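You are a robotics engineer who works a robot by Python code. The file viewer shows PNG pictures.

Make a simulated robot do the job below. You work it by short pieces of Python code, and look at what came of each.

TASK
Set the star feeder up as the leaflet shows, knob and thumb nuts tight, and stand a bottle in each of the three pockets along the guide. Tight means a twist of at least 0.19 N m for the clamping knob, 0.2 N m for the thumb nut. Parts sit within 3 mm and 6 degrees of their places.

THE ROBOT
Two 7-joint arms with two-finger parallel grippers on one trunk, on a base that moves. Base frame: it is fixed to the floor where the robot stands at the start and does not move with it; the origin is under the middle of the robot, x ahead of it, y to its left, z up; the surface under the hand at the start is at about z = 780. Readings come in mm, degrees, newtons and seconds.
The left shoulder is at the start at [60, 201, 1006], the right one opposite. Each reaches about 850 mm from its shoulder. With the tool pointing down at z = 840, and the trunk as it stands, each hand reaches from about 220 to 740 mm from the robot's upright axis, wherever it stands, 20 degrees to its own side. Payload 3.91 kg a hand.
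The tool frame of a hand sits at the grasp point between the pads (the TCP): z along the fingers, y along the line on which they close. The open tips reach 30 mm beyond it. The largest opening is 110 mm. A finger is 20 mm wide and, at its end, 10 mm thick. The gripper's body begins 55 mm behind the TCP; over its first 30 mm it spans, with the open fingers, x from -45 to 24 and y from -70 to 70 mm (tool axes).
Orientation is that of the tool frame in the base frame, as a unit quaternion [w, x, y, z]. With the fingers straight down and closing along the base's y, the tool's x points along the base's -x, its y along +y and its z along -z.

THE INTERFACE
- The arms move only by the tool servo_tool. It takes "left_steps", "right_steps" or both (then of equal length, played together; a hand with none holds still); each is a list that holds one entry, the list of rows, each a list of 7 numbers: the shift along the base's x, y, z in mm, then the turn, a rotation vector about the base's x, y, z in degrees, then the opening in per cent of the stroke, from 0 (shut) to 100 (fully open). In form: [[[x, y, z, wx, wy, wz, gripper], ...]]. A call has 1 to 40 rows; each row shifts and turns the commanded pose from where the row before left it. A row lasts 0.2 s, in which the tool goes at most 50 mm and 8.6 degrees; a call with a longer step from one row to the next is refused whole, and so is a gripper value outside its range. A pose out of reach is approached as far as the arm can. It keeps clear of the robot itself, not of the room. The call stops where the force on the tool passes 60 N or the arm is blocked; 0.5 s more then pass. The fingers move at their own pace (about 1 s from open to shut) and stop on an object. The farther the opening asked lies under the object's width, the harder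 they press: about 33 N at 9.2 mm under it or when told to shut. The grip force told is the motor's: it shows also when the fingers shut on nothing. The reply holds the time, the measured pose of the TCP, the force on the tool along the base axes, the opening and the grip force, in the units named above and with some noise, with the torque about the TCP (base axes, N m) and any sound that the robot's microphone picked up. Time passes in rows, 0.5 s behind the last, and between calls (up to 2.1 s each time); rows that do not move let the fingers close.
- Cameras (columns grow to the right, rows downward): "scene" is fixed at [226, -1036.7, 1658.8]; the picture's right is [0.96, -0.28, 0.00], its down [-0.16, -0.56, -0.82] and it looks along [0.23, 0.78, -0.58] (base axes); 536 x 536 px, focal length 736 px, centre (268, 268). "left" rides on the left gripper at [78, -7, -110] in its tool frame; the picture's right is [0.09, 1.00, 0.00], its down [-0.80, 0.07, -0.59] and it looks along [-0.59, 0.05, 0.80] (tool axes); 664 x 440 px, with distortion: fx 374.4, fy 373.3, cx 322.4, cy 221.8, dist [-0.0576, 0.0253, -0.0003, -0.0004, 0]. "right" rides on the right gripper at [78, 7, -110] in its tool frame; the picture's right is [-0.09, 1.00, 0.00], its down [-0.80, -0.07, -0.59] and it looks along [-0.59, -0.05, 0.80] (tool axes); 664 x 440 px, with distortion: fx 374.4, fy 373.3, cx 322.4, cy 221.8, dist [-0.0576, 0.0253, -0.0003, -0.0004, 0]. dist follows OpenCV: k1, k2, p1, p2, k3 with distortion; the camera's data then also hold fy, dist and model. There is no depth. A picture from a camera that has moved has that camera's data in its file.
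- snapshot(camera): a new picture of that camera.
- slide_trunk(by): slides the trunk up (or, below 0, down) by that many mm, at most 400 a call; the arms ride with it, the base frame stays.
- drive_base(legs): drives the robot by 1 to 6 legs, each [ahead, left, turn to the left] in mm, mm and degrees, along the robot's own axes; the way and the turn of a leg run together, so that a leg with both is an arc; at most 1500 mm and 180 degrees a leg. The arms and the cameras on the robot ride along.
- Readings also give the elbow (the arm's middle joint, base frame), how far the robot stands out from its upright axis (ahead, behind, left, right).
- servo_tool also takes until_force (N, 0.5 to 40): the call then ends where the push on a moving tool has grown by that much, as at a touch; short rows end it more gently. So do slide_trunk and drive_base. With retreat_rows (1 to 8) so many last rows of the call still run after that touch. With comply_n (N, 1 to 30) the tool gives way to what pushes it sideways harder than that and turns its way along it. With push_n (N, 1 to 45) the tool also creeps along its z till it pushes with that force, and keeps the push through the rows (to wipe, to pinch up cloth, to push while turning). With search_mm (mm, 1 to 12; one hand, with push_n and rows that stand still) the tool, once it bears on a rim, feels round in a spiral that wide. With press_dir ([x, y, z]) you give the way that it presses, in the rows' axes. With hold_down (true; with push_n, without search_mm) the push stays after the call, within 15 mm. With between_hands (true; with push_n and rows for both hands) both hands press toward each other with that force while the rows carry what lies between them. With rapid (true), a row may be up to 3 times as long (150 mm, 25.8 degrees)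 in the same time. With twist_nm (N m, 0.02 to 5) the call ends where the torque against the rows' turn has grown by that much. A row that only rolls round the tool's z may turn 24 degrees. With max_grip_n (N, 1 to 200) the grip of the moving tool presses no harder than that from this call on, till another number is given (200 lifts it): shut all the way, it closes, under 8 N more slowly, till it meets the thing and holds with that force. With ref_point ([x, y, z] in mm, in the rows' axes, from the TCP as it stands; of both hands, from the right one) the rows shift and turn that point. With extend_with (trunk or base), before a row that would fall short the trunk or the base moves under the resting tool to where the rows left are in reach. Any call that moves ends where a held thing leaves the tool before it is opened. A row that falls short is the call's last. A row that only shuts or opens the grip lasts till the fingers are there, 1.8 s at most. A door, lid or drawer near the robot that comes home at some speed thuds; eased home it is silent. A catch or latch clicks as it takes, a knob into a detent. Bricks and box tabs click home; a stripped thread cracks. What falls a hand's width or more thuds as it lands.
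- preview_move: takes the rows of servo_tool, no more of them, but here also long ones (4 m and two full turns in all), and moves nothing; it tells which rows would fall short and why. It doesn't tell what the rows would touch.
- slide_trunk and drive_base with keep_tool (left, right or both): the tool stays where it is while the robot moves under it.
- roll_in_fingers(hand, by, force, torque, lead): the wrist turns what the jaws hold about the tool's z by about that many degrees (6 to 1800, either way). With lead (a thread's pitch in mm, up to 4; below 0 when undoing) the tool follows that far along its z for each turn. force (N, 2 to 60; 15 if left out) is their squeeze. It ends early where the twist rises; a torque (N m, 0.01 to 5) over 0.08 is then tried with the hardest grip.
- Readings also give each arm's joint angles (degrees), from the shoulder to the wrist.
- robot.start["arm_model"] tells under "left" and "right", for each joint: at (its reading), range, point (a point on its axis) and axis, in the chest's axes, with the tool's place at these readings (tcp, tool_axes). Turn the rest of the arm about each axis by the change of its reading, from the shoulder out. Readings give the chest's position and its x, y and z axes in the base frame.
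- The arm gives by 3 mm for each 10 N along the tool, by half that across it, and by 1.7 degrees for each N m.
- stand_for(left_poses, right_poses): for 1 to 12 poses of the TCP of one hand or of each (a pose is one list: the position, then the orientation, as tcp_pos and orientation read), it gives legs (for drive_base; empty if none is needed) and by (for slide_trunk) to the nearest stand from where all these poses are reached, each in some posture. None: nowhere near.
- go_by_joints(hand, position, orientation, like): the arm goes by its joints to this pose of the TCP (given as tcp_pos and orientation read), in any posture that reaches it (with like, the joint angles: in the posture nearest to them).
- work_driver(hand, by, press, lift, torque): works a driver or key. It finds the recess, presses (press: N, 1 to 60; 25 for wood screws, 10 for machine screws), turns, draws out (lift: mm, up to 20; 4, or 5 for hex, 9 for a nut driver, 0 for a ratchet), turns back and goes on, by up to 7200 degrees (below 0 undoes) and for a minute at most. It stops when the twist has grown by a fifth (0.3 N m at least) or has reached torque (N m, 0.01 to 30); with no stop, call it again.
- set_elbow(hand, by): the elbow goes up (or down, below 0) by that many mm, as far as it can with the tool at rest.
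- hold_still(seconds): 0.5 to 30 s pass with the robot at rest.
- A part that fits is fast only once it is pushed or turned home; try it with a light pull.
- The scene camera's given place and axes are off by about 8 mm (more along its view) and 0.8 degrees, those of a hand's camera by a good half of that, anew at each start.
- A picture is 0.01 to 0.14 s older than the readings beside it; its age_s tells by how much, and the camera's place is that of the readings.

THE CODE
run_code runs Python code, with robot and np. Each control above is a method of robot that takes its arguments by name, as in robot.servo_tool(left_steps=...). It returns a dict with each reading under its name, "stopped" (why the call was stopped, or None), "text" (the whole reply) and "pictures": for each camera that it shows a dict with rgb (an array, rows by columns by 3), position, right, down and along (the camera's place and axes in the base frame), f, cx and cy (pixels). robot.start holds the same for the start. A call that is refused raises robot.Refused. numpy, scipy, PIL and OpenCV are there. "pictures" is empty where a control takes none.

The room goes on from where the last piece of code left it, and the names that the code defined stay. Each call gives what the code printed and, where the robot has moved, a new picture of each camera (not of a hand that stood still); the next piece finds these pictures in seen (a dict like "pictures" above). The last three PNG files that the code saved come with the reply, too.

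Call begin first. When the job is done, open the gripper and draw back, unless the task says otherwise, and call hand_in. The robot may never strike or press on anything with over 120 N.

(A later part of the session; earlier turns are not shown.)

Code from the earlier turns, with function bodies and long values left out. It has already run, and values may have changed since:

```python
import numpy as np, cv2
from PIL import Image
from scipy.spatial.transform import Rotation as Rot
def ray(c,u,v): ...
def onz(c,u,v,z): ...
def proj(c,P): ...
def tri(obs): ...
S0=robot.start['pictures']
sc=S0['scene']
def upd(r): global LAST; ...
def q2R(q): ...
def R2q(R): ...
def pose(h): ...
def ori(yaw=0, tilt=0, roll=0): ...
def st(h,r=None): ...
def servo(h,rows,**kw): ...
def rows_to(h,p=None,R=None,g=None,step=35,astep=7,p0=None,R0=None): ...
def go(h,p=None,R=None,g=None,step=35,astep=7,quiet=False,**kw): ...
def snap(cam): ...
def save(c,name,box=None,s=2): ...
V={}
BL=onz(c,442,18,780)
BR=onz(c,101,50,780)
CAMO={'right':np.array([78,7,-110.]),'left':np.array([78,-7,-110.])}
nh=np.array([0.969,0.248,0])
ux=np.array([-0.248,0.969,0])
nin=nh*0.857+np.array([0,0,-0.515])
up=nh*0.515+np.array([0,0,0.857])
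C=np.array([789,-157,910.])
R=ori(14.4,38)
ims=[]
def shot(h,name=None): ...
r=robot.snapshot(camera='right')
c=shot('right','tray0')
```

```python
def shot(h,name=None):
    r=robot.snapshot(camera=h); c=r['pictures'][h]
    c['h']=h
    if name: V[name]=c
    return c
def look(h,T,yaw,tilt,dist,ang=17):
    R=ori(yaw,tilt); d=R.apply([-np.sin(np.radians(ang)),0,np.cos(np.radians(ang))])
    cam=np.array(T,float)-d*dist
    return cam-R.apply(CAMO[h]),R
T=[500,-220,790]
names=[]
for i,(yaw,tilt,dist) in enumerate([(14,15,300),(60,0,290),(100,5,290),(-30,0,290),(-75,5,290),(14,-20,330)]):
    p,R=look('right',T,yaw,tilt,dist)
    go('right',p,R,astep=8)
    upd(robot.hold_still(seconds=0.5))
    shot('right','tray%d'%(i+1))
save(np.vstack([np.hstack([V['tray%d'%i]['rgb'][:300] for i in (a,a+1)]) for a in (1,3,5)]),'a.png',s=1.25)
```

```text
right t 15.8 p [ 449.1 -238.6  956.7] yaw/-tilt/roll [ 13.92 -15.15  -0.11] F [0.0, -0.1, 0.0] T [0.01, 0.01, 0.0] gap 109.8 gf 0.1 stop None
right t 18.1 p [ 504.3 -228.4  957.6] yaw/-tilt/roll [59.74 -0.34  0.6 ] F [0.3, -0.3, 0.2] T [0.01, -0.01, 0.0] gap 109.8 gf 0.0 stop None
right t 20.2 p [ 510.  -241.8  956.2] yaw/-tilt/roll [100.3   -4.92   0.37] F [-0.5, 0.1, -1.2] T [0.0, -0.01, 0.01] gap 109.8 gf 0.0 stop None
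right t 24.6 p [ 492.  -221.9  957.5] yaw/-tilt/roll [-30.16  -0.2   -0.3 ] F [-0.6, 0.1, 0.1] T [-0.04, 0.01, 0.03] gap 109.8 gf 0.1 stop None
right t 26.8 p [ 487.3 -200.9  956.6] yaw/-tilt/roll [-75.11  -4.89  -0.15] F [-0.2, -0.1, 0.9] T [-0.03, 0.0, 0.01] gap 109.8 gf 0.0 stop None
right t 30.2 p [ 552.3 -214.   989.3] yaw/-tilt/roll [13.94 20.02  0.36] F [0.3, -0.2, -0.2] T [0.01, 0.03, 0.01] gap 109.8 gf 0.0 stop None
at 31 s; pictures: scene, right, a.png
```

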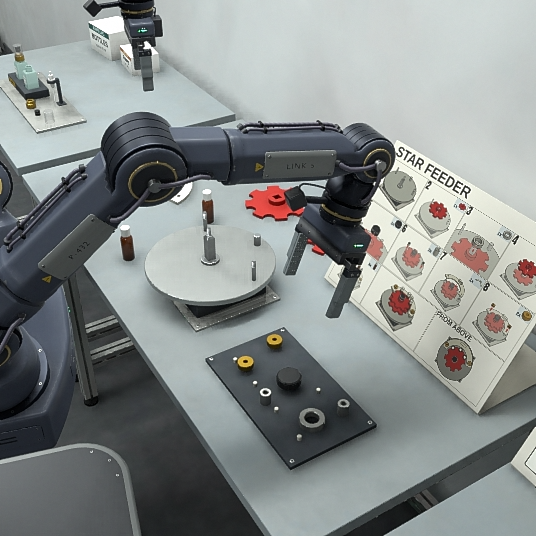

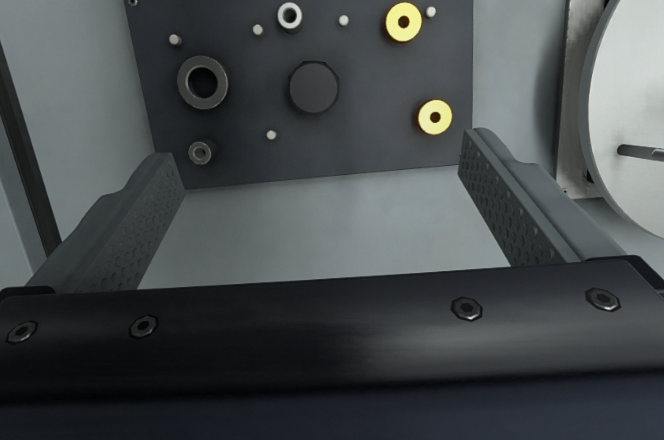

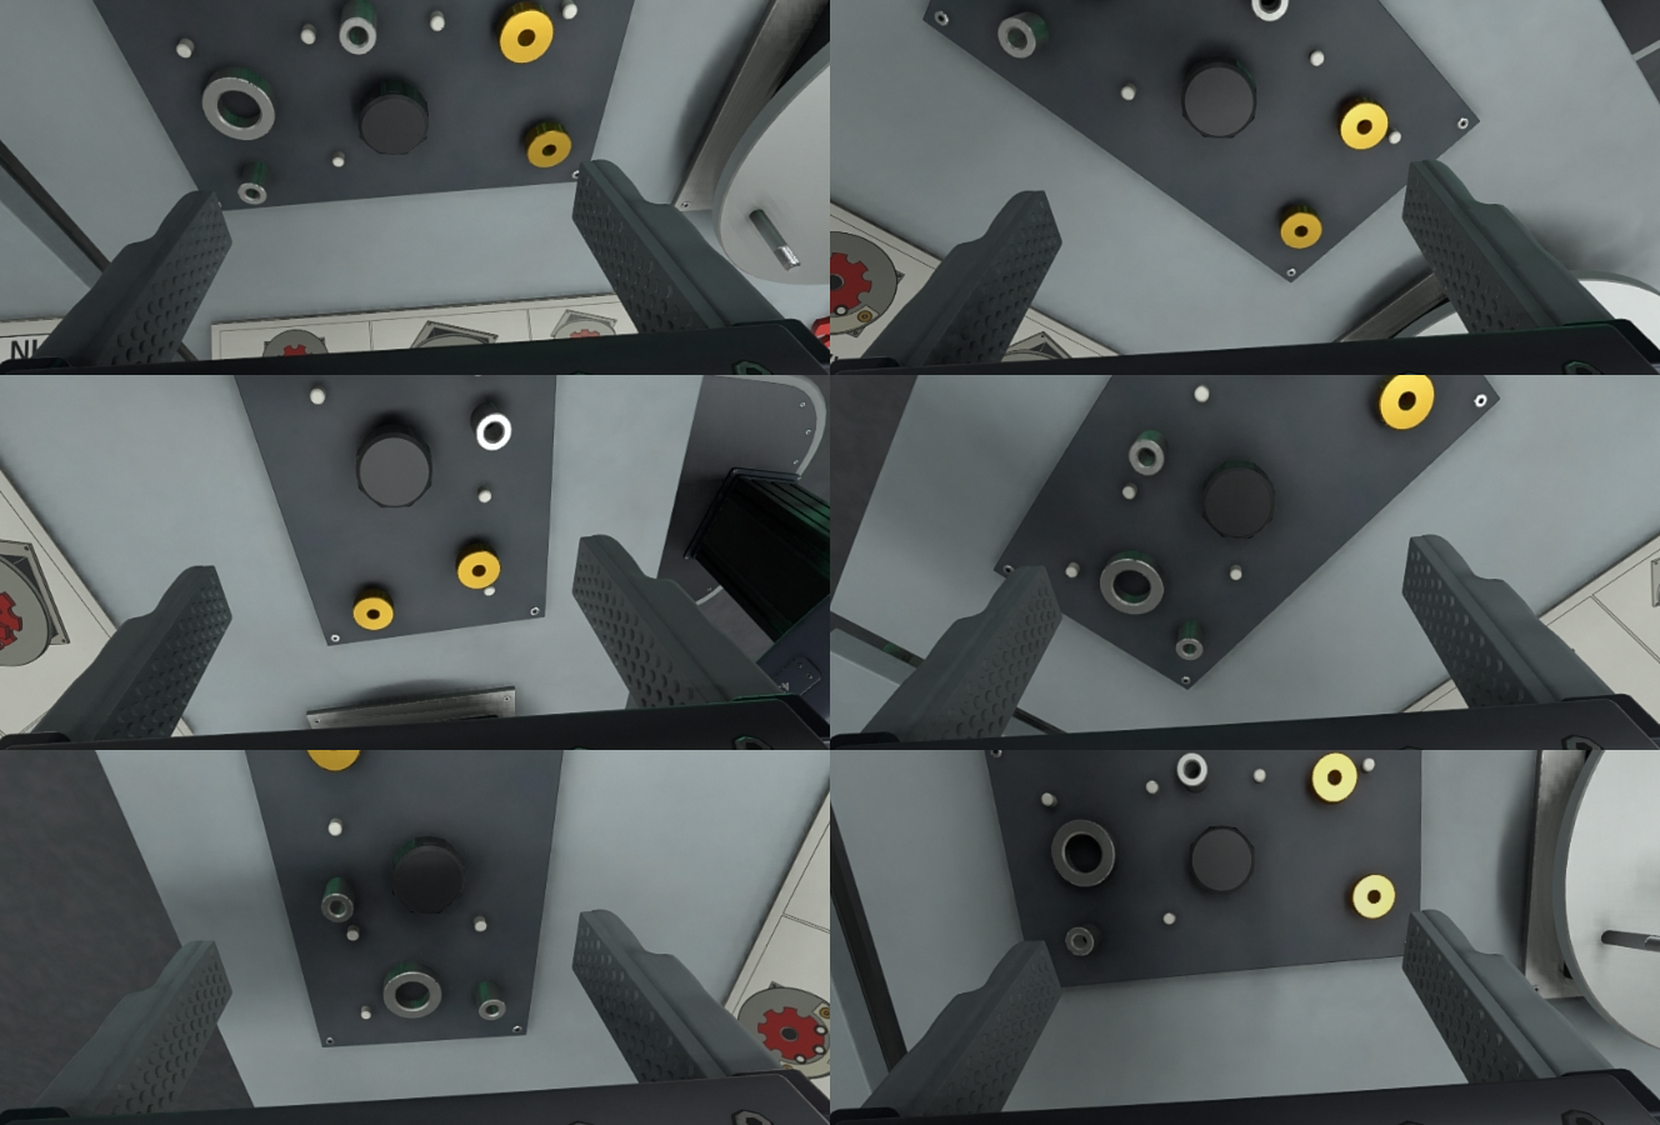

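```python
from scipy import ndimage as ndi
from scipy.optimize import least_squares
raw={
'tray1':((0,0),1.25,dict(n1=(526,37),n2=(549,150),p1=(570,11),p2=(437,22),p3=(307,36),p4=(184,49),p5=(338,161))),
'tray2':((830,0),1.25,dict(n1=(1364,126),n2=(1301,231),p2=(1317,59),p5=(1128,93),sA=(1463,123),sB=(1291,272),sC=(941,18))),
'tray3':((0,375),1.25,dict(n1=(479,570),n2=(373,614),p2=(484,496),p5=(317,397),sA=(535,611),sB=(335,638))),
'tray4':((830,375),1.25,dict(n2=(1407,400),p2=(1202,394),p3=(1129,492),p4=(1072,571),p5=(1236,574),sB=(1481,400),sC=(1186,680),sD=(1008,570))),
'tray5':((0,750),1.25,dict(p2=(335,828),p3=(352,935),p4=(365,1014),p5=(480,926),sD=(329,1041),sC=(518,1029))),
'tray6':((830,750),1.25,dict(n1=(1334,777),n2=(1374,897),p1=(1368,765),p2=(1259,775),p3=(1152,788),p4=(1047,800),p5=(1169,918))),
'tray0':((0,0),2,dict(n1=(835,190),n2=(893,397),p1=(902,157),p2=(689,174),p3=(480,192),p4=(280,211),p5=(520,419),sA=(992,37),sB=(947,458),sD=(170,114)))}
def cent(c,u,v,kind):
    g=c['rgb'].astype(float).mean(2)
    if kind=='n': g=c['rgb'][...,0].astype(float)
    rad={'n':8.5,'p':7,'s':2.6}[kind]
    for it in range(3):
        yy,xx=np.mgrid[-rad:rad+.01:.25,-rad:rad+.01:.25]
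        w=ndi.map_coordinates(g,[v+yy,u+xx],order=1,mode='nearest');m=xx**2+yy**2<=rad**2
        lo,hi=np.percentile(w[m],3),np.percentile(w[m],97)
        if kind=='p': b=(w>lo+.8*(hi-lo))&m
        else: b=(w<lo+.45*(hi-lo))&m
        lab,n=ndi.label(b);k=lab[lab.shape[0]//2,lab.shape[1]//2]
        if k==0: break
        b=lab==k;u+=xx[b].mean();v+=yy[b].mean()
    return u,v
OBS=[]
for vn,(off,s,d) in raw.items():
    for k,(u,v) in d.items():
        u0,v0=(u-off[0]+.5)/s-.5,(v-off[1]+.5)/s-.5
        u1,v1=cent(V[vn],u0,v0,k[0])
        if np.hypot(u1-u0,v1-v0)>2: print('far',vn,k,u1-u0,v1-v0);u1,v1=u0,v0
        OBS.append((vn,k,u1,v1))
CAL={'right':np.zeros(6),'left':np.zeros(6)}
def corr(c,x=None):
    if x is None: x=CAL[c['h']]
    M=np.stack([c['right'],c['down'],c['along']],1)
    M2=M@Rot.from_rotvec(x[3:6],degrees=True).as_matrix()
    d=dict(c);d['position']=c['position']+M@x[:3];d['right'],d['down'],d['along']=M2.T
    return d
def ba(OBS,h,fixed={},prior=True):
    keys=sorted({o[1] for o in OBS}-set(fixed))
    P0=[tri([(V[o[0]],o[2],o[3]) for o in OBS if o[1]==k])[0] for k in keys]
    vs=sorted({o[0] for o in OBS})
    def res(x):
        r=[];P=dict(zip(keys,x[6:6+3*len(keys)].reshape(-1,3)));P.update(fixed)
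        E=x[6+3*len(keys):].reshape(-1,6)
        cs={v:corr(corr(V[v],x[:6]),E[i]) for i,v in enumerate(vs)}
        for vn,k,u,v in OBS: r+=list((proj(cs[vn],P[k])[0]-[u,v])/0.4)
        r+=list(x[:3]/4)+list(x[3:6]/0.5)+list((E/[.3,.3,.3,.05,.05,.05]).ravel())
        return np.array(r)
    s=least_squares(res,np.concatenate([np.zeros(6),np.ravel(P0),np.zeros(6*len(vs))]),loss='soft_l1')
    cov=np.linalg.inv(s.jac.T@s.jac)
    print('cal',s.x[:6],'sd',np.sqrt(np.diag(cov))[:6],'rms px',0.4*np.sqrt(np.mean(s.fun[:2*len(OBS)]**2)))
    print(s.x[6+3*len(keys):].reshape(-1,6))
    return s.x[:6],dict(zip(keys,s.x[6:6+3*len(keys)].reshape(-1,3)))
x,PT=ba(OBS,'right')
for k,v in PT.items(): print(k,v)
```

```text
cal [ 1.24  2.47  9.51 -0.41  0.4  -0.03] sd [0.93 1.08 2.   0.15 0.25 0.3 ] rms px 0.0956819640235021
[[ 0.01 -0.06  0.02  0.    0.01 -0.01]
 [-0.23 -0.14  0.03  0.02 -0.03 -0.01]
 [-0.08  0.9   0.06 -0.06 -0.01  0.01]
 [ 0.01 -0.42 -0.03  0.05  0.    0.  ]
 [ 0.86  0.13 -0.09 -0.02  0.03  0.02]
 [-0.44  0.14  0.08 -0.02 -0.05 -0.01]
 [ 0.32 -0.09 -0.06  0.02  0.05  0.01]]
n1 [ 451.66 -168.92  803.25]
n2 [ 515.81 -129.43  803.26]
p1 [ 438.84 -148.1   794.47]
p2 [ 455.62 -213.4   794.75]
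p3 [ 472.39 -278.68  794.96]
p4 [ 488.87 -343.37  795.32]
p5 [ 551.24 -258.16  794.87]
sA [ 400.61 -130.06  788.38]
sB [542.63 -93.65 788.47]
sC [ 606.72 -343.84  789.37]
sD [ 464.98 -379.49  790.75]
at 31 s; pictures: none, as the robot has not moved
```

```python
CAL['right']=x
def toolcam(h,x=None):
    c=dict(V['tray0']);s=1 if h=='right' else -1
    # exact axes from the readings
    c0=S0[h];R=q2R(robot.start[h+'_orientation']).inv()
    c=dict(c0);c['h']=h
    for k in('right','down','along'): c[k]=R.apply(c0[k])
    c['position']=CAMO[h].copy()
    return corr(c,x)
tips=[[sx*10,sy*54.9,30] for sy in(-1,1) for sx in(1,-1)]
print(proj(toolcam('right',np.zeros(6)),tips)); print(proj(toolcam('right'),tips))
im=V['tray6']['rgb']
def zoom(c,box,s,pts=None,col=(255,0,255),grid=10):
    a=c['rgb'] if isinstance(c,dict) else c
    z=np.array(Image.fromarray(a).crop(box).resize((int((box[2]-box[0])*s),int((box[3]-box[1])*s)),Image.BICUBIC))
    if grid:
        for u in range((box[0]//grid+1)*grid,box[2],grid):
            X=int((u-box[0]+.5)*s);cv2.line(z,(X,0),(X,8),(255,255,0),1);cv2.putText(z,str(u),(X-12,20),0,.35,(255,255,0),1)
        for v in range((box[1]//grid+1)*grid,box[3],grid):
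            Y=int((v-box[1]+.5)*s);cv2.line(z,(0,Y),(8,Y),(255,255,0),1);cv2.putText(z,str(v),(10,Y+4),0,.35,(255,255,0),1)
    if pts is not None:
        for u,v in np.atleast_2d(pts): cv2.circle(z,(int((u-box[0]+.5)*s),int((v-box[1]+.5)*s)),2,col,-1)
    return z
pp=np.vstack([proj(toolcam('right'),tips)])
im2=np.clip(V['tray6']['rgb']*1.6,0,255).astype(np.uint8)
Image.fromarray(np.hstack([zoom(im2,(120,120,220,220),7,pp),zoom(im2,(430,110,530,210),7,pp)])).save('a.png')
```

```text
[[189.05 163.88]
 [202.1  203.26]
 [454.02 142.31]
 [448.74 184.52]]
[[174.39 150.99]
 [189.17 193.57]
 [456.85 128.04]
 [450.76 173.7 ]]
at 31 s; pictures: a.png
```

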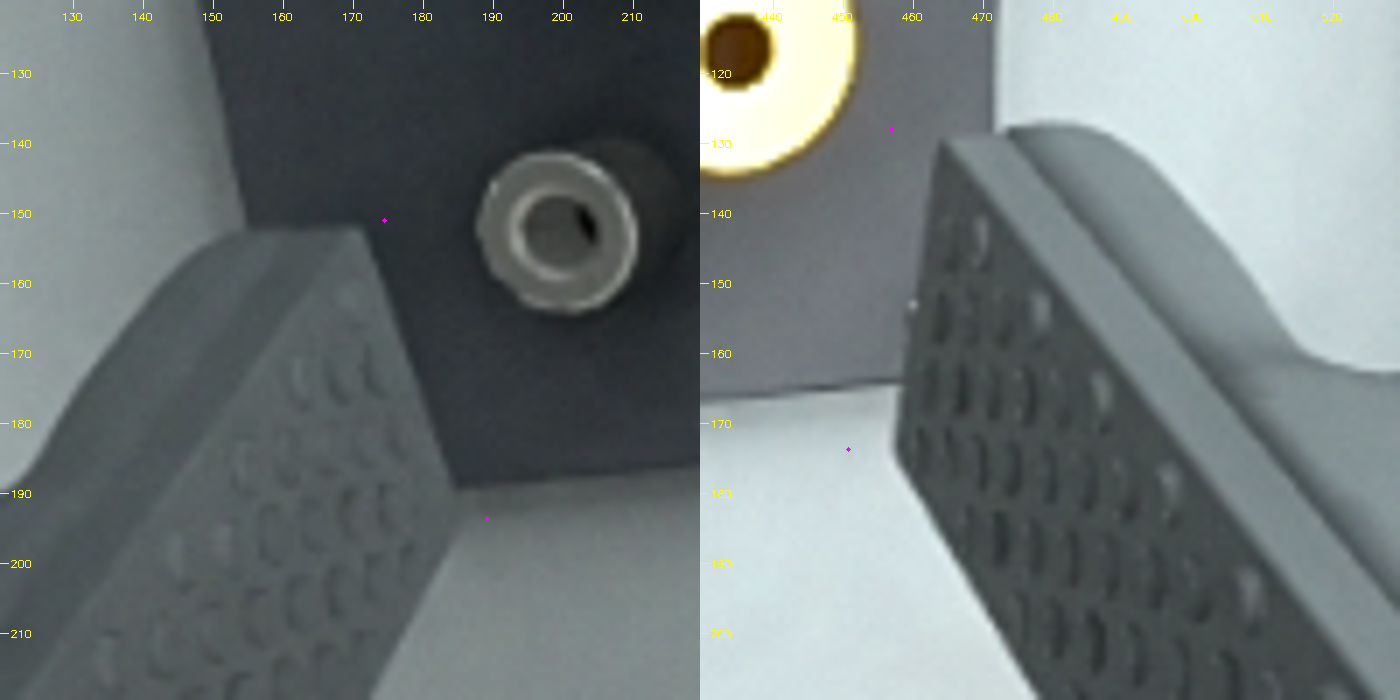

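```python
T=[470,55,850]
go('right',[500,-100,1030],ori(14,0))
for i,(yaw,tilt,dist) in enumerate([(14,10,330),(-30,5,310),(14,-15,310),(60,0,310),(105,10,330),(60,25,330)]):
    p,R=look('right',T,yaw,tilt,dist,20)
    go('right',p,R,astep=8)
    upd(robot.hold_still(seconds=0.5))
    shot('right','fd%d'%(i+1))
save(np.vstack([np.hstack([V['fd%d'%i]['rgb'][:300] for i in (a,a+1)]) for a in (1,3,5)]),'a.png',s=1.25)
```

```text
right t 32.0 p [ 500.7 -100.5 1028.4] yaw/-tilt/roll [14.14  0.14 -0.21] F [-0.4, -0.3, 0.2] T [-0.01, 0.0, -0.01] gap 109.8 gf 0.1 stop None
right t 33.6 p [ 403.1   30.8 1042.3] yaw/-tilt/roll [ 13.84 -10.05  -0.06] F [-0.9, 0.2, -0.2] T [0.03, -0.03, -0.03] gap 109.8 gf 0.1 stop None
right t 35.8 p [ 431.8   72.4 1027.3] yaw/-tilt/roll [-29.93  -5.01  -0.09] F [0.4, 0.7, 0.5] T [0.01, 0.01, 0.01] gap 109.8 gf 0.0 stop None
right t 37.9 p [ 491.4   55.4 1031.8] yaw/-tilt/roll [14.14 15.05  0.01] F [0.1, -0.1, -0.3] T [0.02, 0.0, 0.0] gap 109.8 gf 0.1 stop None
right t 40.1 p [ 460.3   25.5 1031. ] yaw/-tilt/roll [59.9  -0.21  0.14] F [-0.8, -0.3, 0.4] T [0.02, 0.0, 0.0] gap 109.8 gf 0.1 stop None
right t 42.2 p [ 495.1  -11.6 1041.7] yaw/-tilt/roll [105.33 -10.01   0.13] F [0.1, -0.1, 0.0] T [-0.03, 0.0, 0.03] gap 109.8 gf 0.2 stop None
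right t 44.4 p [ 417.6  -48.4 1018. ] yaw/-tilt/roll [ 59.95 -24.94   0.01] F [-0.5, -0.6, 0.4] T [0.02, -0.01, 0.0] gap 109.8 gf 0.0 stop None
at 45 s; pictures: scene, right, a.png
```

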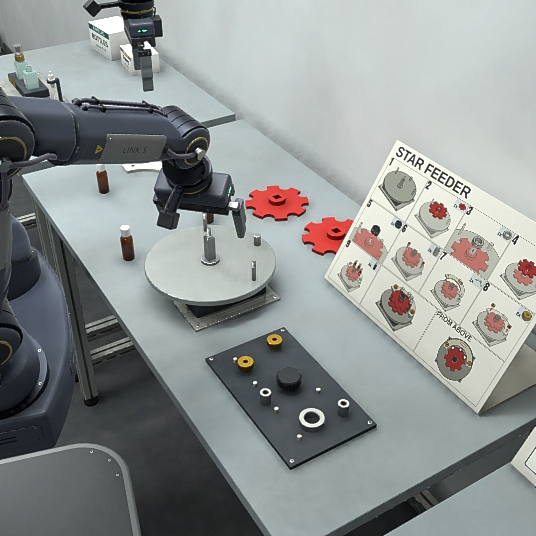

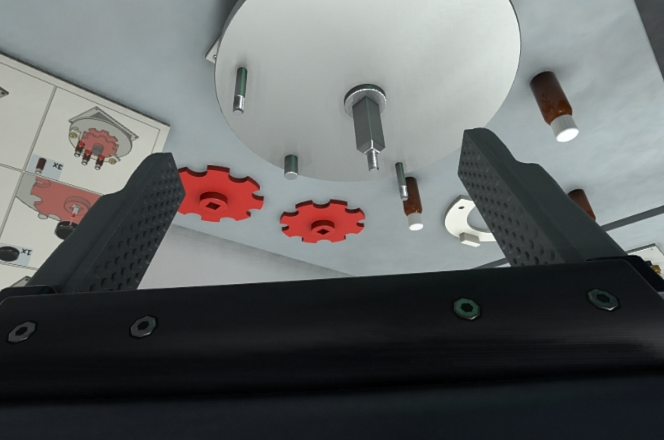

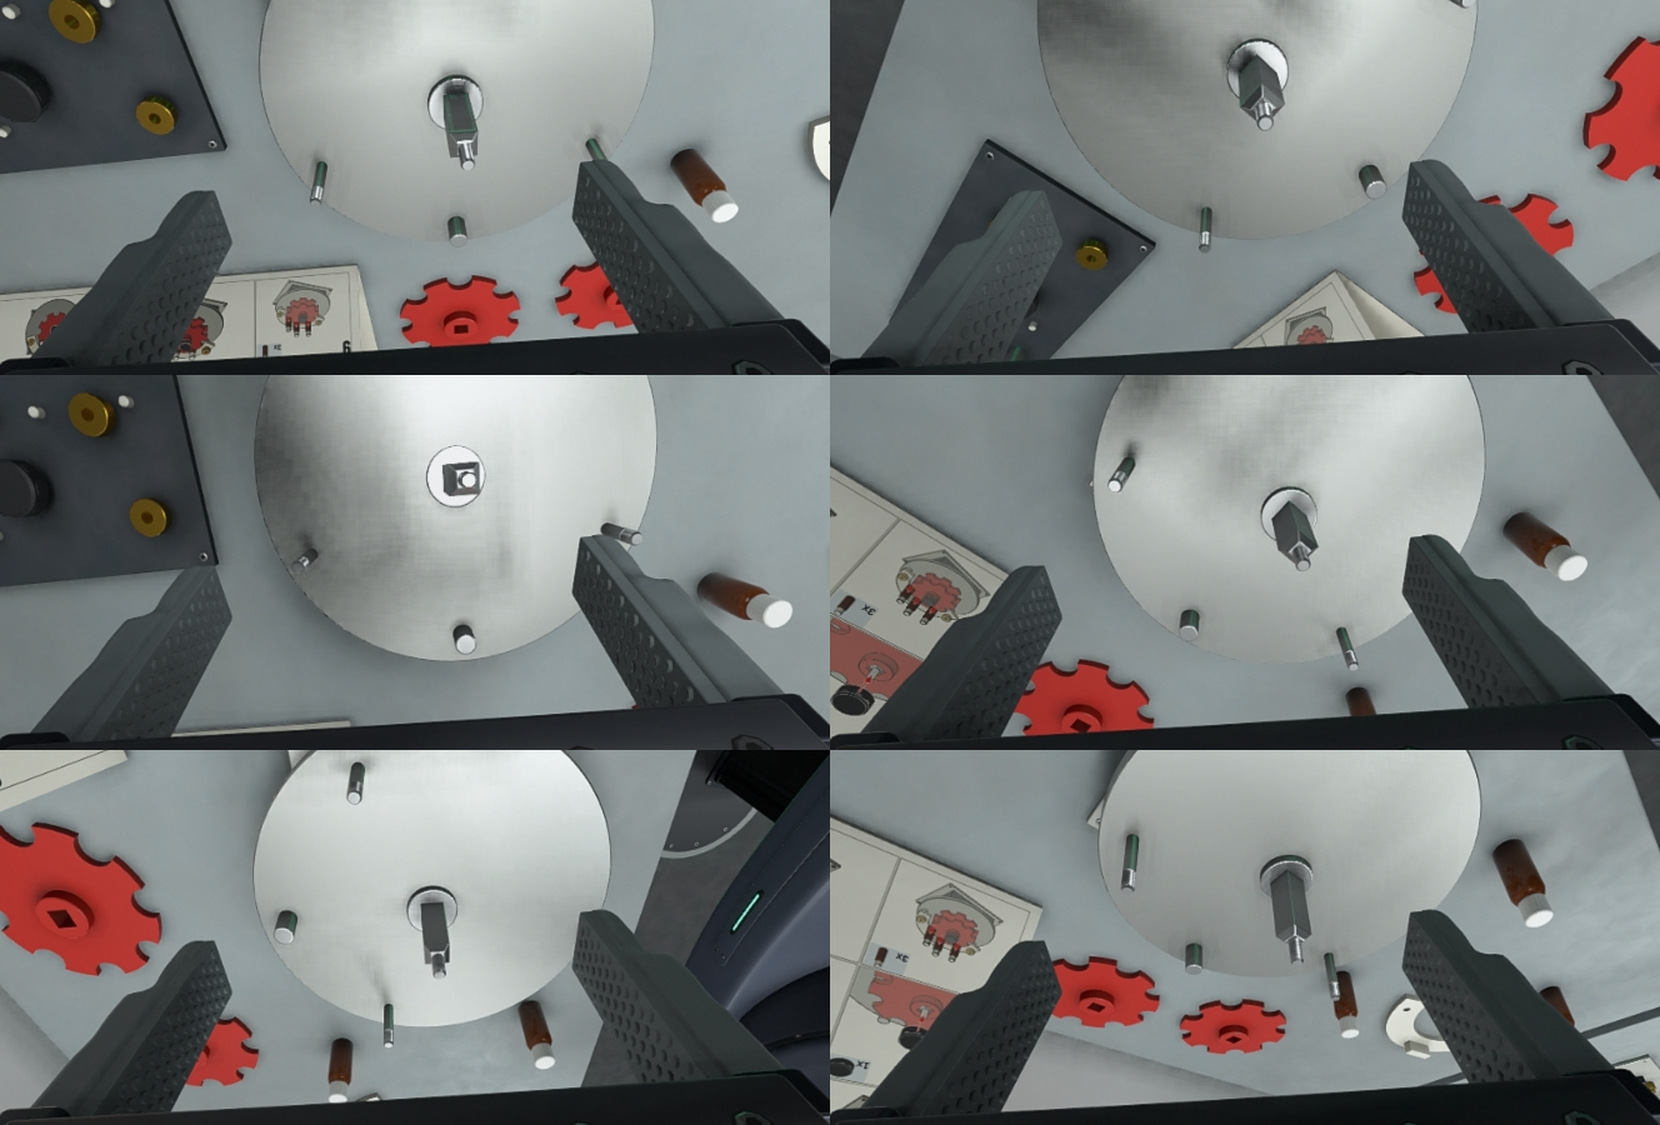

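```python
raw2={
'fd1':((0,0),1.25,dict(sh=(468,163),rest=(458,238),n2=(155,118),sB=(212,144),cap1=(724,211))),
'fd2':((830,0),1.25,dict(sh=(1265,123),rest=(1375,188),stR=(1204,247),n2=(1092,258),sB=(1143,248),sA=(990,155))),
'fd3':((0,375),1.25,dict(sh=(469,480),rest=(465,644),stL=(636,538),n2=(147,517),n1=(88,415),sB=(203,556),cap1=(776,613))),
'fd4':((830,375),1.25,dict(sh=(1303,565),rest=(1189,632),stR=(1114,485),stL=(1354,666),cap2=(1573,568))),
'fd5':((0,750),1.25,dict(sh=(438,972),rest=(283,934),stR=(354,798),stL=(388,1044),cap2=(544,1062),cap1=(338,1099))),
'fd6':((830,750),1.25,dict(sh=(1298,959),rest=(1193,969),stR=(1128,887),stL=(1336,997),cap2=(1540,918),cap1=(1350,1033)))}
O2=[]
for vn,(off,s,d) in raw2.items():
    for k,(u,v) in d.items():
        u0,v0=(u-off[0]+.5)/s-.5,(v-off[1]+.5)/s-.5
        if k in('n1','n2','sA','sB'):
            u1,v1=cent(V[vn],u0,v0,k[0]) if k[0]=='s' else (u0,v0)
            if np.hypot(u1-u0,v1-v0)<1.5:u0,v0=u1,v1
        O2.append((vn,k,u0,v0))
x,PT=ba(OBS+O2,'right');CAL['right']=x
for k,v in PT.items(): print(k,v)
tiles=[]
for k in ['sh','stR','stL','rest']:
    row=[]
    for i in range(1,7):
        c=corr(V['fd%d'%i]);u,v=proj(c,PT[k])[0];u0,v0=int(u),int(v)
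        row.append(zoom(c,(u0-20,v0-30,u0+20,v0+12),6,[(u,v)],grid=0))
    tiles.append(np.hstack(row))
Image.fromarray(np.vstack(tiles)).save('a.png')
```

```text
cal [ 0.9  -0.04 13.46 -0.57  0.59 -0.15] sd [0.53 0.77 0.95 0.11 0.1  0.08] rms px 0.2977351209866515
[[-0.2  -0.02  0.05 -0.01 -0.02  0.01]
 [ 0.5   0.01 -0.53 -0.02  0.01  0.  ]
 [ 0.    0.01  0.14 -0.    0.04 -0.02]
 [ 0.11 -0.62 -0.03  0.04  0.    0.03]
 [ 0.19  0.02 -0.12  0.    0.03  0.01]
 [-0.12  0.27  0.18 -0.01 -0.01 -0.02]
 [-0.13  0.45 -0.   -0.04 -0.01 -0.03]
 [-0.3  -0.28 -0.04  0.03 -0.04 -0.01]
 [-0.07  0.97  0.05 -0.05 -0.01 -0.  ]
 [ 0.   -0.34  0.05  0.04 -0.   -0.01]
 [ 0.57  0.03 -0.12  0.    0.02  0.03]
 [-0.81  0.07  0.11 -0.01 -0.09 -0.01]
 [ 0.21 -0.21  0.05  0.02  0.03  0.01]]
cap1 [497.12 306.79 854.8 ]
cap2 [309.03 217.88 853.47]
n1 [ 451.92 -169.69  802.57]
n2 [ 514.94 -130.64  802.87]
p1 [ 439.2  -149.23  793.99]
p2 [ 455.97 -213.54  794.18]
p3 [ 472.69 -277.78  794.5 ]
p4 [ 489.12 -341.38  794.95]
p5 [ 550.38 -257.35  794.39]
rest [552.3  106.64 858.86]
sA [ 401.47 -131.47  787.83]
sB [541.03 -95.6  788.94]
sC [ 605.01 -341.34  789.54]
sD [ 465.64 -376.39  791.23]
sh [451.57  80.7  911.64]
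stL [465.39 183.72 881.9 ]
stR [514.02  -2.58 881.28]
at 45 s; pictures: a.png
```

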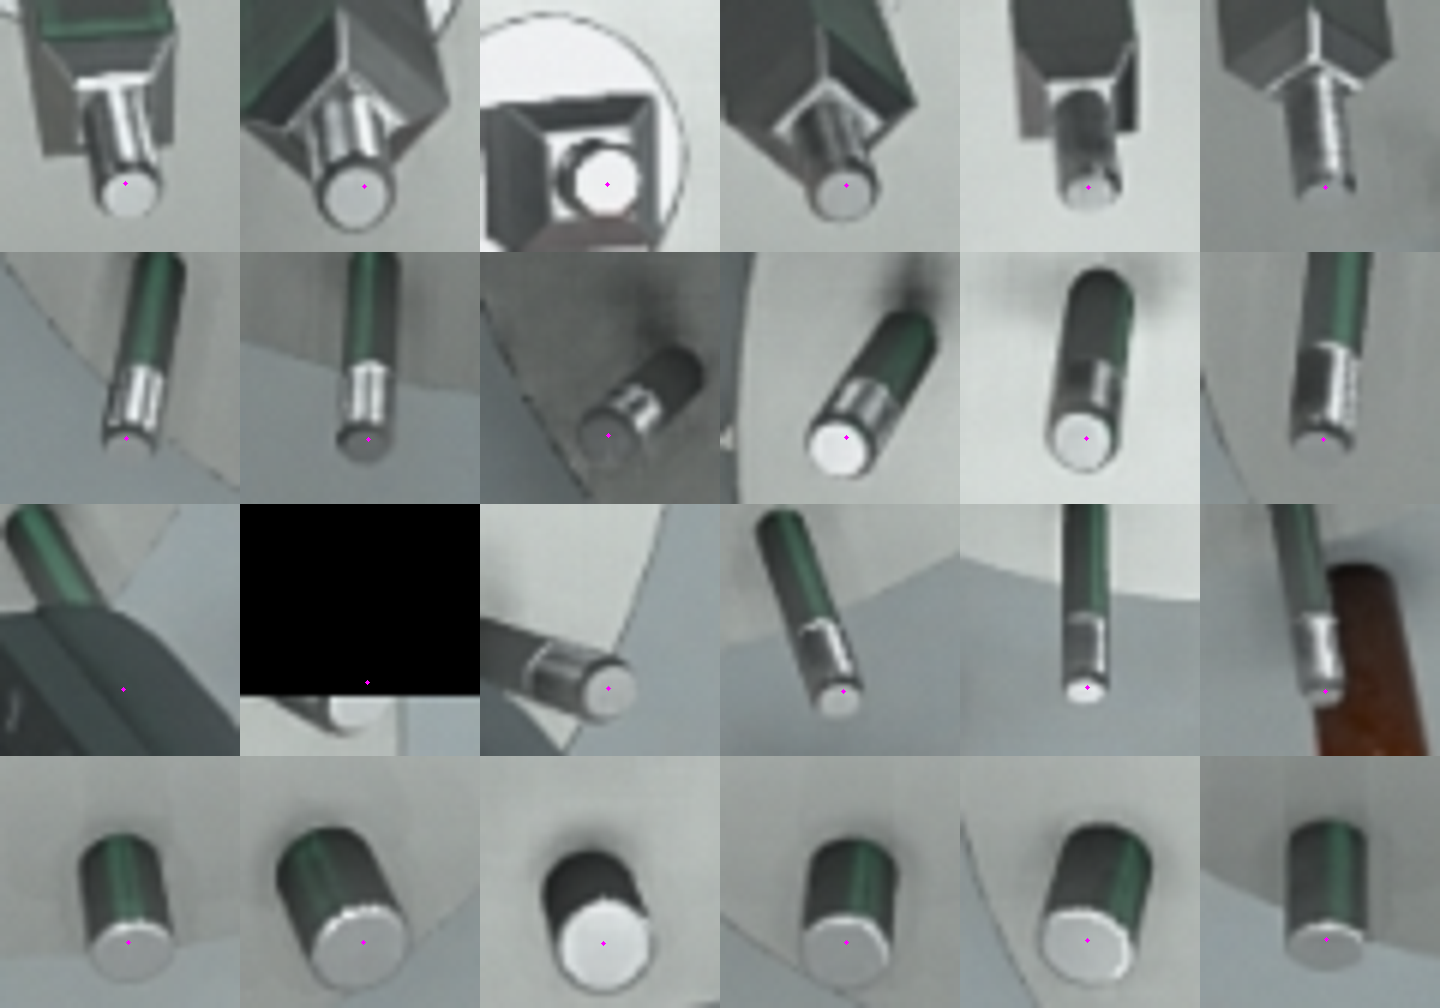

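```python
pick={'sh':[(129,194),(357,199),(607,182),(843,195),(1089,192),(1325,192)],
'stR':[(128,448),(364,446),(605,440),(837,448),(1082,441),(1322,446)],
'stL':[None,None,(609,689),(839,700),(1085,691),(1324,692)],
'rest':[(130,953),(360,948),(604,946),(846,948),(1084,942),(1324,950)]}
O3=[o for o in O2 if o[1] not in pick]
for j,k in enumerate(pick):
    for i in range(6):
        if pick[k][i] is None: continue
        c=corr(V['fd%d'%(i+1)]);u,v=proj(c,PT[k])[0];u0,v0=int(u)-20,int(v)-30
        X,Y=pick[k][i];O3.append(('fd%d'%(i+1),k,u0+(X-240*i+.5)/6-.5,v0+(Y-252*j+.5)/6-.5))
O3=[o for o in O3 if o[1] not in('n1','n2','cap1','cap2')]
go('right',[450,-150,1020],ori(14,0))
for i,(p,yaw) in enumerate([([440,-150,1000],14),([480,-330,1000],14),([400,-260,1060],14),([470,-290,890],14),([440,-200,880],14),([520,-200,880],14)]):
    go('right',p,ori(yaw,0));upd(robot.hold_still(seconds=0.5));shot('right','tray%d'%(i+7))
def auto(vn,keys,tol=6):
    out=[];c=corr(V[vn])
    for k in keys:
        u,v=proj(c,PT[k])[0]
        if not(12<u<652 and 12<v<255): continue
        if v>145 and u<195 or v>120 and u>450: continue
        u1,v1=cent(V[vn],u,v,k[0]);out.append((vn,k,u1,v1,round(u1-u,1),round(v1-v,1)))
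    return out
O4=[];tl=[]
for i in range(7,13):
    a=auto('tray%d'%i,[k for k in PT if k in('n1','n2','p1','p2','p3','p4','p5','sA','sB','sC','sD')]);print([(o[1],o[4],o[5]) for o in a]);O4+=a
    tl.append(zoom(V['tray%d'%i],(0,0,664,300),1.25,[(o[2],o[3]) for o in a],grid=0))
Image.fromarray(np.vstack([np.hstack(tl[i:i+2]) for i in(0,2,4)])).save('a.png')
```

```text
right t 46.8 p [ 450.3 -150.5 1019.7] yaw/-tilt/roll [14.14  0.27 -0.31] F [0.3, 0.8, 0.0] T [0.0, -0.01, -0.01] gap 109.8 gf 0.0 stop None
right t 47.4 p [ 439.9 -149.3  999.8] yaw/-tilt/roll [14.36  0.    0.  ] F [0.4, 0.0, -0.4] T [0.05, 0.01, 0.03] gap 109.8 gf 0.0 stop None
right t 50.1 p [ 479.3 -330.6  997.8] yaw/-tilt/roll [13.89 -0.35  0.07] F [1.2, 0.5, 0.5] T [0.02, 0.0, -0.02] gap 109.8 gf 0.1 stop None
right t 51.9 p [ 398.4 -260.9 1061.8] yaw/-tilt/roll [13.78  0.    0.  ] F [0.2, 0.8, 0.0] T [0.02, 0.0, 0.01] gap 109.8 gf 0.1 stop None
right t 54.0 p [ 472.4 -289.7  890. ] yaw/-tilt/roll [13.89  0.    0.  ] F [0.5, 0.2, 0.1] T [0.0, -0.02, 0.01] gap 109.8 gf 0.1 stop None
right t 55.5 p [ 441.3 -199.   880.1] yaw/-tilt/roll [14.36  0.04 -0.34] F [0.8, 0.0, 0.7] T [0.01, -0.01, -0.01] gap 109.8 gf 0.0 stop None
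right t 57.0 p [ 518.8 -199.6  880.2] yaw/-tilt/roll [13.78  0.01 -0.11] F [0.5, 0.7, 0.9] T [-0.02, 0.03, 0.01] gap 109.8 gf 0.1 stop None
[('n1', np.float64(0.2), np.float64(0.8)), ('n2', np.float64(0.2), np.float64(0.7)), ('p1', np.float64(-0.0), np.float64(0.8)), ('p2', np.float64(0.7), np.float64(0.8)), ('p3', np.float64(1.1), np.float64(0.5)), ('p4', np.float64(1.6), np.float64(0.6)), ('sB', np.float64(0.4), np.float64(0.7)), ('sD', np.float64(0.0), np.float64(0.0))]
[('n1', np.float64(0.7), np.float64(0.4)), ('p1', np.float64(0.7), np.float64(0.4)), ('p2', np.float64(0.6), np.float64(0.4)), ('p3', np.float64(0.7), np.float64(0.2)), ('p4', np.float64(0.5), np.float64(0.2)), ('p5', np.float64(0.6), np.float64(0.1)), ('sC', np.float64(0.2), np.float64(-0.1)), ('sD', np.float64(-0.9), np.float64(-0.4))]
[('n1', np.float64(-0.7), np.float64(-1.4)), ('n2', np.float64(-0.7), np.float64(-1.3)), ('p1', np.float64(-0.9), np.float64(-1.2)), ('p2', np.float64(-0.8), np.float64(-1.3)), ('p3', np.float64(-0.6), np.float64(-1.5)), ('p4', np.float64(-0.7), np.float64(-1.3)), ('p5', np.float64(-0.5), np.float64(-1.2)), ('sA', np.float64(0.0), np.float64(0.0)), ('sB', np.float64(0.0), np.float64(0.0)), ('sC', np.float64(-0.1), np.float64(0.4)), ('sD', np.float64(0.0), np.float64(0.0))]
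[('n1', np.float64(-0.5), np.float64(0.2)), ('p1', np.float64(-0.6), np.float64(0.4)), ('p2', np.float64(-0.7), np.float64(0.3)), ('p3', np.float64(-0.8), np.float64(0.5)), ('p4', np.float64(-0.8), np.float64(0.1)), ('p5', np.float64(-0.7), np.float64(0.3)), ('sD', np.float64(-2.1), np.float64(-0.8))]
[('n1', np.float64(-2.0), np.float64(0.5)), ('n2', np.float64(-1.5), np.float64(0.4)), ('p1', np.float64(-2.0), np.float64(0.5)), ('p2', np.float64(-1.6), np.float64(0.8)), ('p3', np.float64(-1.9), np.float64(0.7)), ('p5', np.float64(-1.4), np.float64(0.6)), ('sA', np.float64(-2.1), np.float64(0.5))]
[('p5', np.float64(-0.2), np.float64(-0.7))]
at 57 s; pictures: scene, right, a.png
```

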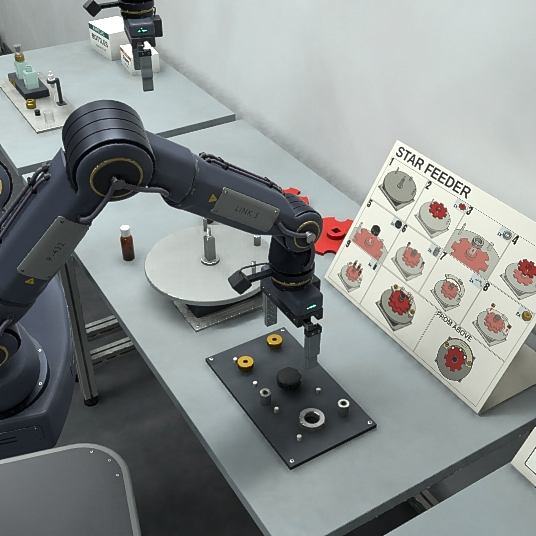

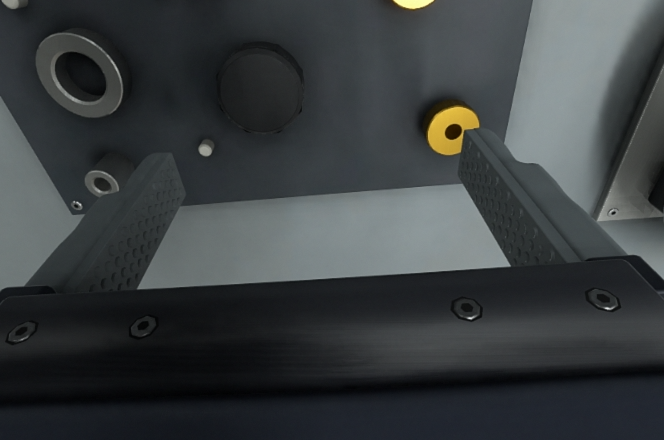

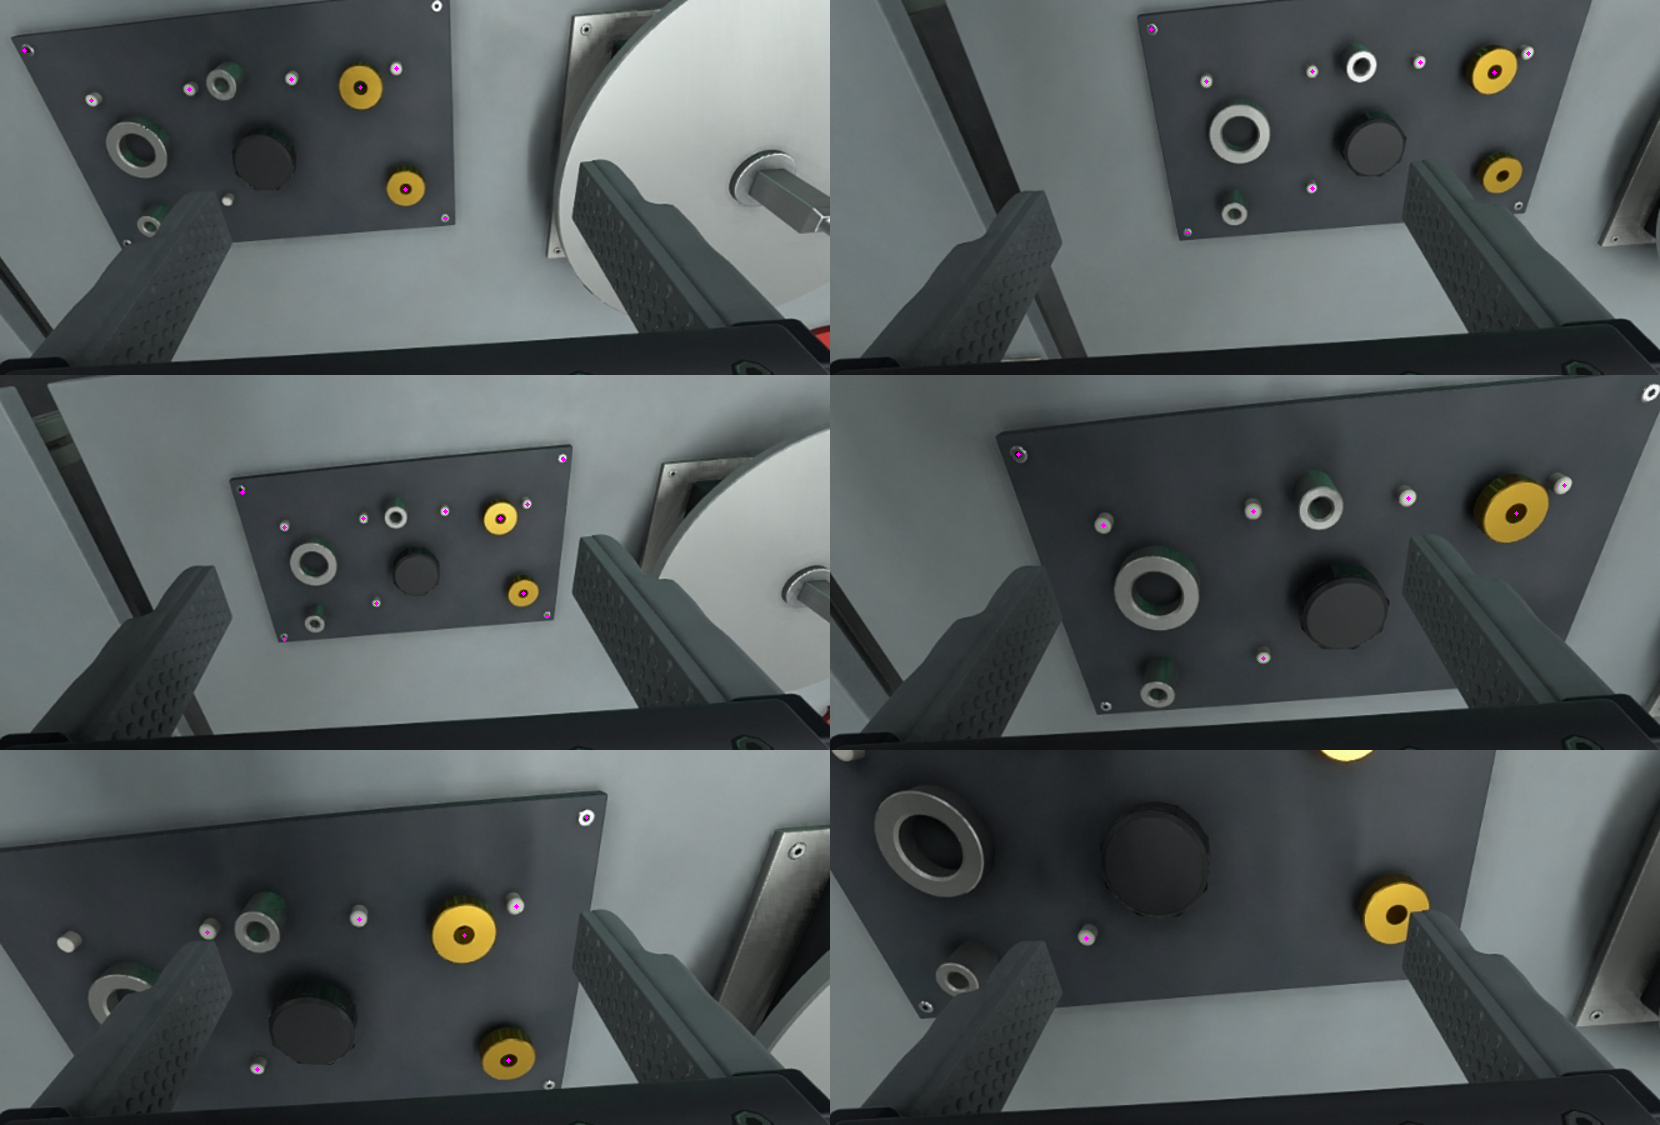

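```python
O4=[o[:4] for o in O4 if not(o[4]==0 and o[5]==0) and not(o[0]=='tray9' and o[1]=='sC')]
ALL=OBS+O3+O4
x,PT=ba(ALL,'right');CAL['right']=x
for k,v in PT.items(): print(k,v)
print(proj(toolcam('right'),tips))
for i in range(5):
    upd(robot.hold_still(seconds=0.5));st('right')
```

```text
cal [ 1.34  0.32 13.77 -0.53  0.5  -0.21] sd [0.42 0.7  0.86 0.09 0.08 0.07] rms px 0.17414548944056862
[[-0.21 -0.11  0.03  0.02 -0.02 -0.01]
 [ 0.41  0.05 -0.17 -0.03  0.03 -0.  ]
 [-0.07  0.06  0.1  -0.01  0.    0.02]
 [ 0.14 -0.33 -0.06  0.03  0.01  0.01]
 [ 0.02  0.04  0.06 -0.    0.01 -0.01]
 [-0.03  0.32  0.01 -0.03  0.    0.01]
 [-0.24  0.44 -0.05 -0.04 -0.02 -0.02]
 [-0.37 -0.3   0.06  0.03 -0.04 -0.01]
 [ 0.21 -0.06 -0.01  0.01  0.02  0.  ]
 [ 0.49 -0.17  0.01  0.02  0.03  0.02]
 [-0.08  0.15 -0.   -0.01 -0.01 -0.01]
 [-0.13  0.76  0.02 -0.05 -0.02  0.  ]
 [-0.01 -0.53  0.02  0.07 -0.   -0.  ]
 [ 0.64  0.05 -0.05 -0.    0.03  0.03]
 [-0.64  0.09  0.14 -0.01 -0.06 -0.01]
 [ 0.18 -0.3   0.07  0.03  0.03  0.  ]
 [-0.17 -0.14 -0.3   0.04 -0.05 -0.02]
 [-0.14 -0.06  0.02  0.   -0.01 -0.03]
 [ 0.31  0.44  0.03 -0.14  0.07  0.01]]
n1 [ 452.15 -170.05  803.02]
n2 [ 515.13 -130.96  803.01]
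p1 [ 439.47 -149.69  794.48]
p2 [ 456.25 -213.71  794.55]
p3 [ 472.92 -277.85  794.93]
p4 [ 489.38 -341.42  795.19]
p5 [ 550.44 -257.44  794.74]
rest [552.28 106.16 860.98]
sA [ 401.83 -131.83  787.96]
sB [541.19 -95.97 789.06]
sC [ 605.28 -341.52  789.39]
sD [ 466.04 -377.6   789.88]
sh [451.83  80.28 913.71]
stL [465.88 182.99 883.26]
stR [514.38  -2.53 883.26]
[[169.24 153.27]
 [184.69 196.85]
 [460.43 130.73]
 [453.67 177.44]]
right t 58.0 p [ 518.5 -199.5  880.4] yaw/-tilt/roll [13.78 -0.1  -0.13] F [-0.5, -0.1, 0.5] T [-0.02, 0.05, 0.01] gap 109.8 gf 0.0 stop None
right t 58.5 p [ 518.6 -199.5  880.3] yaw/-tilt/roll [13.78 -0.1  -0.13] F [-0.4, 0.5, 0.0] T [-0.04, -0.02, -0.01] gap 109.8 gf 0.1 stop None
right t 59.0 p [ 518.6 -199.5  880.3] yaw/-tilt/roll [13.78 -0.1  -0.13] F [-0.4, 0.5, 0.2] T [-0.01, 0.03, 0.0] gap 109.8 gf 0.1 stop None
right t 59.5 p [ 518.6 -199.5  880.3] yaw/-tilt/roll [13.78 -0.1  -0.13] F [-1.3, 0.0, 0.0] T [-0.04, 0.04, -0.03] gap 109.8 gf 0.1 stop None
right t 60.0 p [ 518.6 -199.5  880.3] yaw/-tilt/roll [13.78 -0.1  -0.13] F [0.5, 0.5, 0.2] T [-0.01, 0.02, -0.02] gap 109.8 gf 0.0 stop None
at 60 s; pictures: scene
```

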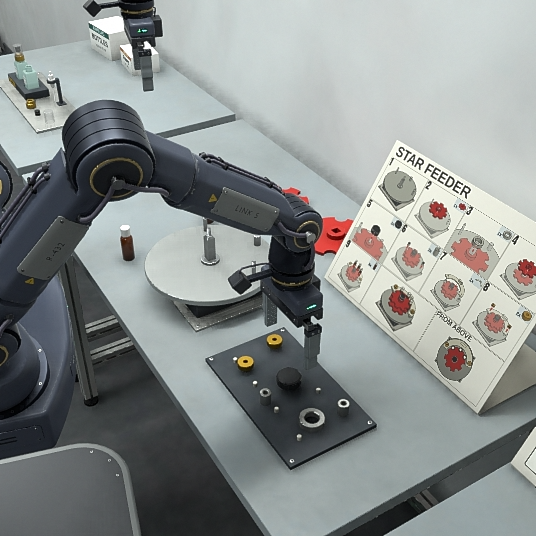

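```python
def fmask(h):
    m=np.ones((440,664),np.uint8)
    if h=='right':
        cv2.fillPoly(m,[np.array([(0,283),(25,280),(95,192),(148,148),(176,148),(191,190),(143,287),(505,262),(453,178),(459,123),(492,123),(520,156),(545,160),(628,252),(664,252),(664,440),(0,440)])],0)
    else:
        cv2.fillPoly(m,[np.array([(0,238),(45,238),(108,162),(135,158),(160,127),(189,129),(193,180),(150,252),(482,272),(442,197),(455,151),(482,153),(505,190),(530,195),(596,280),(664,280),(664,440),(0,440)])],0)
    return m
FM={h:fmask(h) for h in('left','right')}
def circ(x,y,z,r,n=72,a0=0,a1=360):
    t=np.radians(np.linspace(a0,a1,n,endpoint=False));return np.stack([x+r*np.cos(t),y+r*np.sin(t),z+0*t],1)
def edges(c,P,Pn,w,img=None,sign=0,thr=4,mask=True):
    # P model pts, Pn pts displaced outward; returns idx, found px, normal
    g=c['rgb'].astype(float) if img is None else img(c['rgb'].astype(float))
    if g.ndim==3:g=g.mean(2)
    a=proj(c,P);n=proj(c,Pn)-a;n/=np.linalg.norm(n,axis=1)[:,None]+1e-9
    s=np.arange(-w-1,w+1.01,.25);out=[]
    for i in range(len(a)):
        q=a[i]+s[:,None]*n[i]
        if q[:,0].min()<1 or q[:,0].max()>g.shape[1]-2 or q[:,1].min()<1 or q[:,1].max()>g.shape[0]-2: continue
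        if mask and 'h' in c and FM[c['h']][q[:,1].astype(int),q[:,0].astype(int)].min()==0: continue
        f=ndi.gaussian_filter1d(ndi.map_coordinates(g,[q[:,1],q[:,0]],order=1),2.5,order=1)*4
        f=np.abs(f) if sign==0 else f*sign
        k=np.argmax(f[4:-4])+4
        if f[k]<thr or k in(4,len(s)-5): continue
        d=(f[k-1]-f[k+1])/(2*(f[k-1]-2*f[k]+f[k+1])-1e-9)
        out.append((i,a[i]+(s[k]+d*.25)*n[i],n[i]))
    return out
def fitmodel(cs,model,x0,free=None,ws=(4,2.5,1.5),img=None,sign=0,thr=4,mask=True,quiet=False):
    # model(x,c)->(P,Pn)
    x=np.array(x0,float);free=list(range(len(x))) if free is None else free
    for w in ws:
        E=[edges(c,*model(x,c),w,img,sign,thr,mask) for c in cs]
        E=[(c,np.array([e[0] for e in ee]),np.array([e[1] for e in ee]),np.array([e[2] for e in ee])) for c,ee in zip(cs,E) if len(ee)]
        def res(y):
            xx=x.copy();xx[free]=y
            return np.concatenate([((proj(c,model(xx,c)[0][i])-q)*n).sum(1) for c,i,q,n in E])
        s=least_squares(res,x[free],loss='cauchy',f_scale=.7);x[free]=s.x
    if not quiet: print('fit',x,'n',len(s.fun),'med',np.median(np.abs(s.fun)).round(2))
    return x
def mcirc(x,c): return circ(*x),circ(x[0],x[1],x[2],x[3]+.3)
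def overlay(c,curves,box=None,s=4,grid=0):
    pts=np.vstack([proj(c,P) for P in curves])
    if box is None:
        lo=pts.min(0)-12;hi=pts.max(0)+12;box=(int(lo[0]),int(lo[1]),int(hi[0]),int(hi[1]))
    z=zoom(c,box,s,grid=grid)
    for u,v in pts: cv2.circle(z,(int((u-box[0]+.5)*s),int((v-box[1]+.5)*s)),1,(255,0,255),-1)
    return z
def mont(tl,name,cols=3):
    H=max(t.shape[0] for t in tl);W=max(t.shape[1] for t in tl);rows=(len(tl)+cols-1)//cols
    M=np.zeros((H*rows,W*min(cols,len(tl)),3),np.uint8)
    for i,t in enumerate(tl): M[i//cols*H:i//cols*H+t.shape[0],i%cols*W:i%cols*W+t.shape[1]]=t
    Image.fromarray(M).save(name)
FD=[corr(V['fd%d'%i]) for i in range(1,7)]
SH=PT['sh'][:2]
for z in(836,841,846):
    print(z,[np.linalg.norm(onz(FD[2],u/1.25,(v-375)/1.25,z)[:2]-SH).round(1) for u,v in[(255,470),(657,440),(455,661)]],[np.linalg.norm(onz(FD[5],(u-830)/1.25,(v-750)/1.25,z)[:2]-SH).round(1) for u,v in[(1099,840),(1480,810),(1265,976)]])
pl=fitmodel(FD,mcirc,[SH[0],SH[1],841,122],ws=(8,5,3,2))
co=fitmodel(FD,mcirc,[SH[0],SH[1],845,17],ws=(4,3,2))
a=np.radians(14.6)
def sq(x,y,z,w,a,n=8):
    t=np.linspace(-1,1,n);P=np.array([[1,s] for s in t]+[[s,1] for s in t]+[[-1,s] for s in t]+[[s,-1] for s in t])*w/2
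    a=np.radians(a);P=P@np.array([[np.cos(a),np.sin(a)],[-np.sin(a),np.cos(a)]])
    return np.c_[P+[x,y],np.full(len(P),z)]
mont([overlay(c,[circ(*co),sq(*SH,co[2],16,14.6),sq(*SH,892,16,14.6),sq(*SH,900,10,14.6),circ(*PT['sh'],4,16)],s=5) for c in FD],'a.png')
```

```text
836 [np.float64(125.3), np.float64(125.9), np.float64(126.1)] [np.float64(123.9), np.float64(124.9), np.float64(127.3)]
841 [np.float64(123.7), np.float64(123.5), np.float64(123.9)] [np.float64(123.5), np.float64(123.4), np.float64(120.0)]
846 [np.float64(122.1), np.float64(121.0), np.float64(121.8)] [np.float64(123.2), np.float64(122.0), np.float64(112.7)]
fit [451.94  79.85 840.01 123.51] n 232 med 0.37
fit [451.6   80.22 844.19  17.16] n 350 med 0.41
at 60 s; pictures: a.png
```

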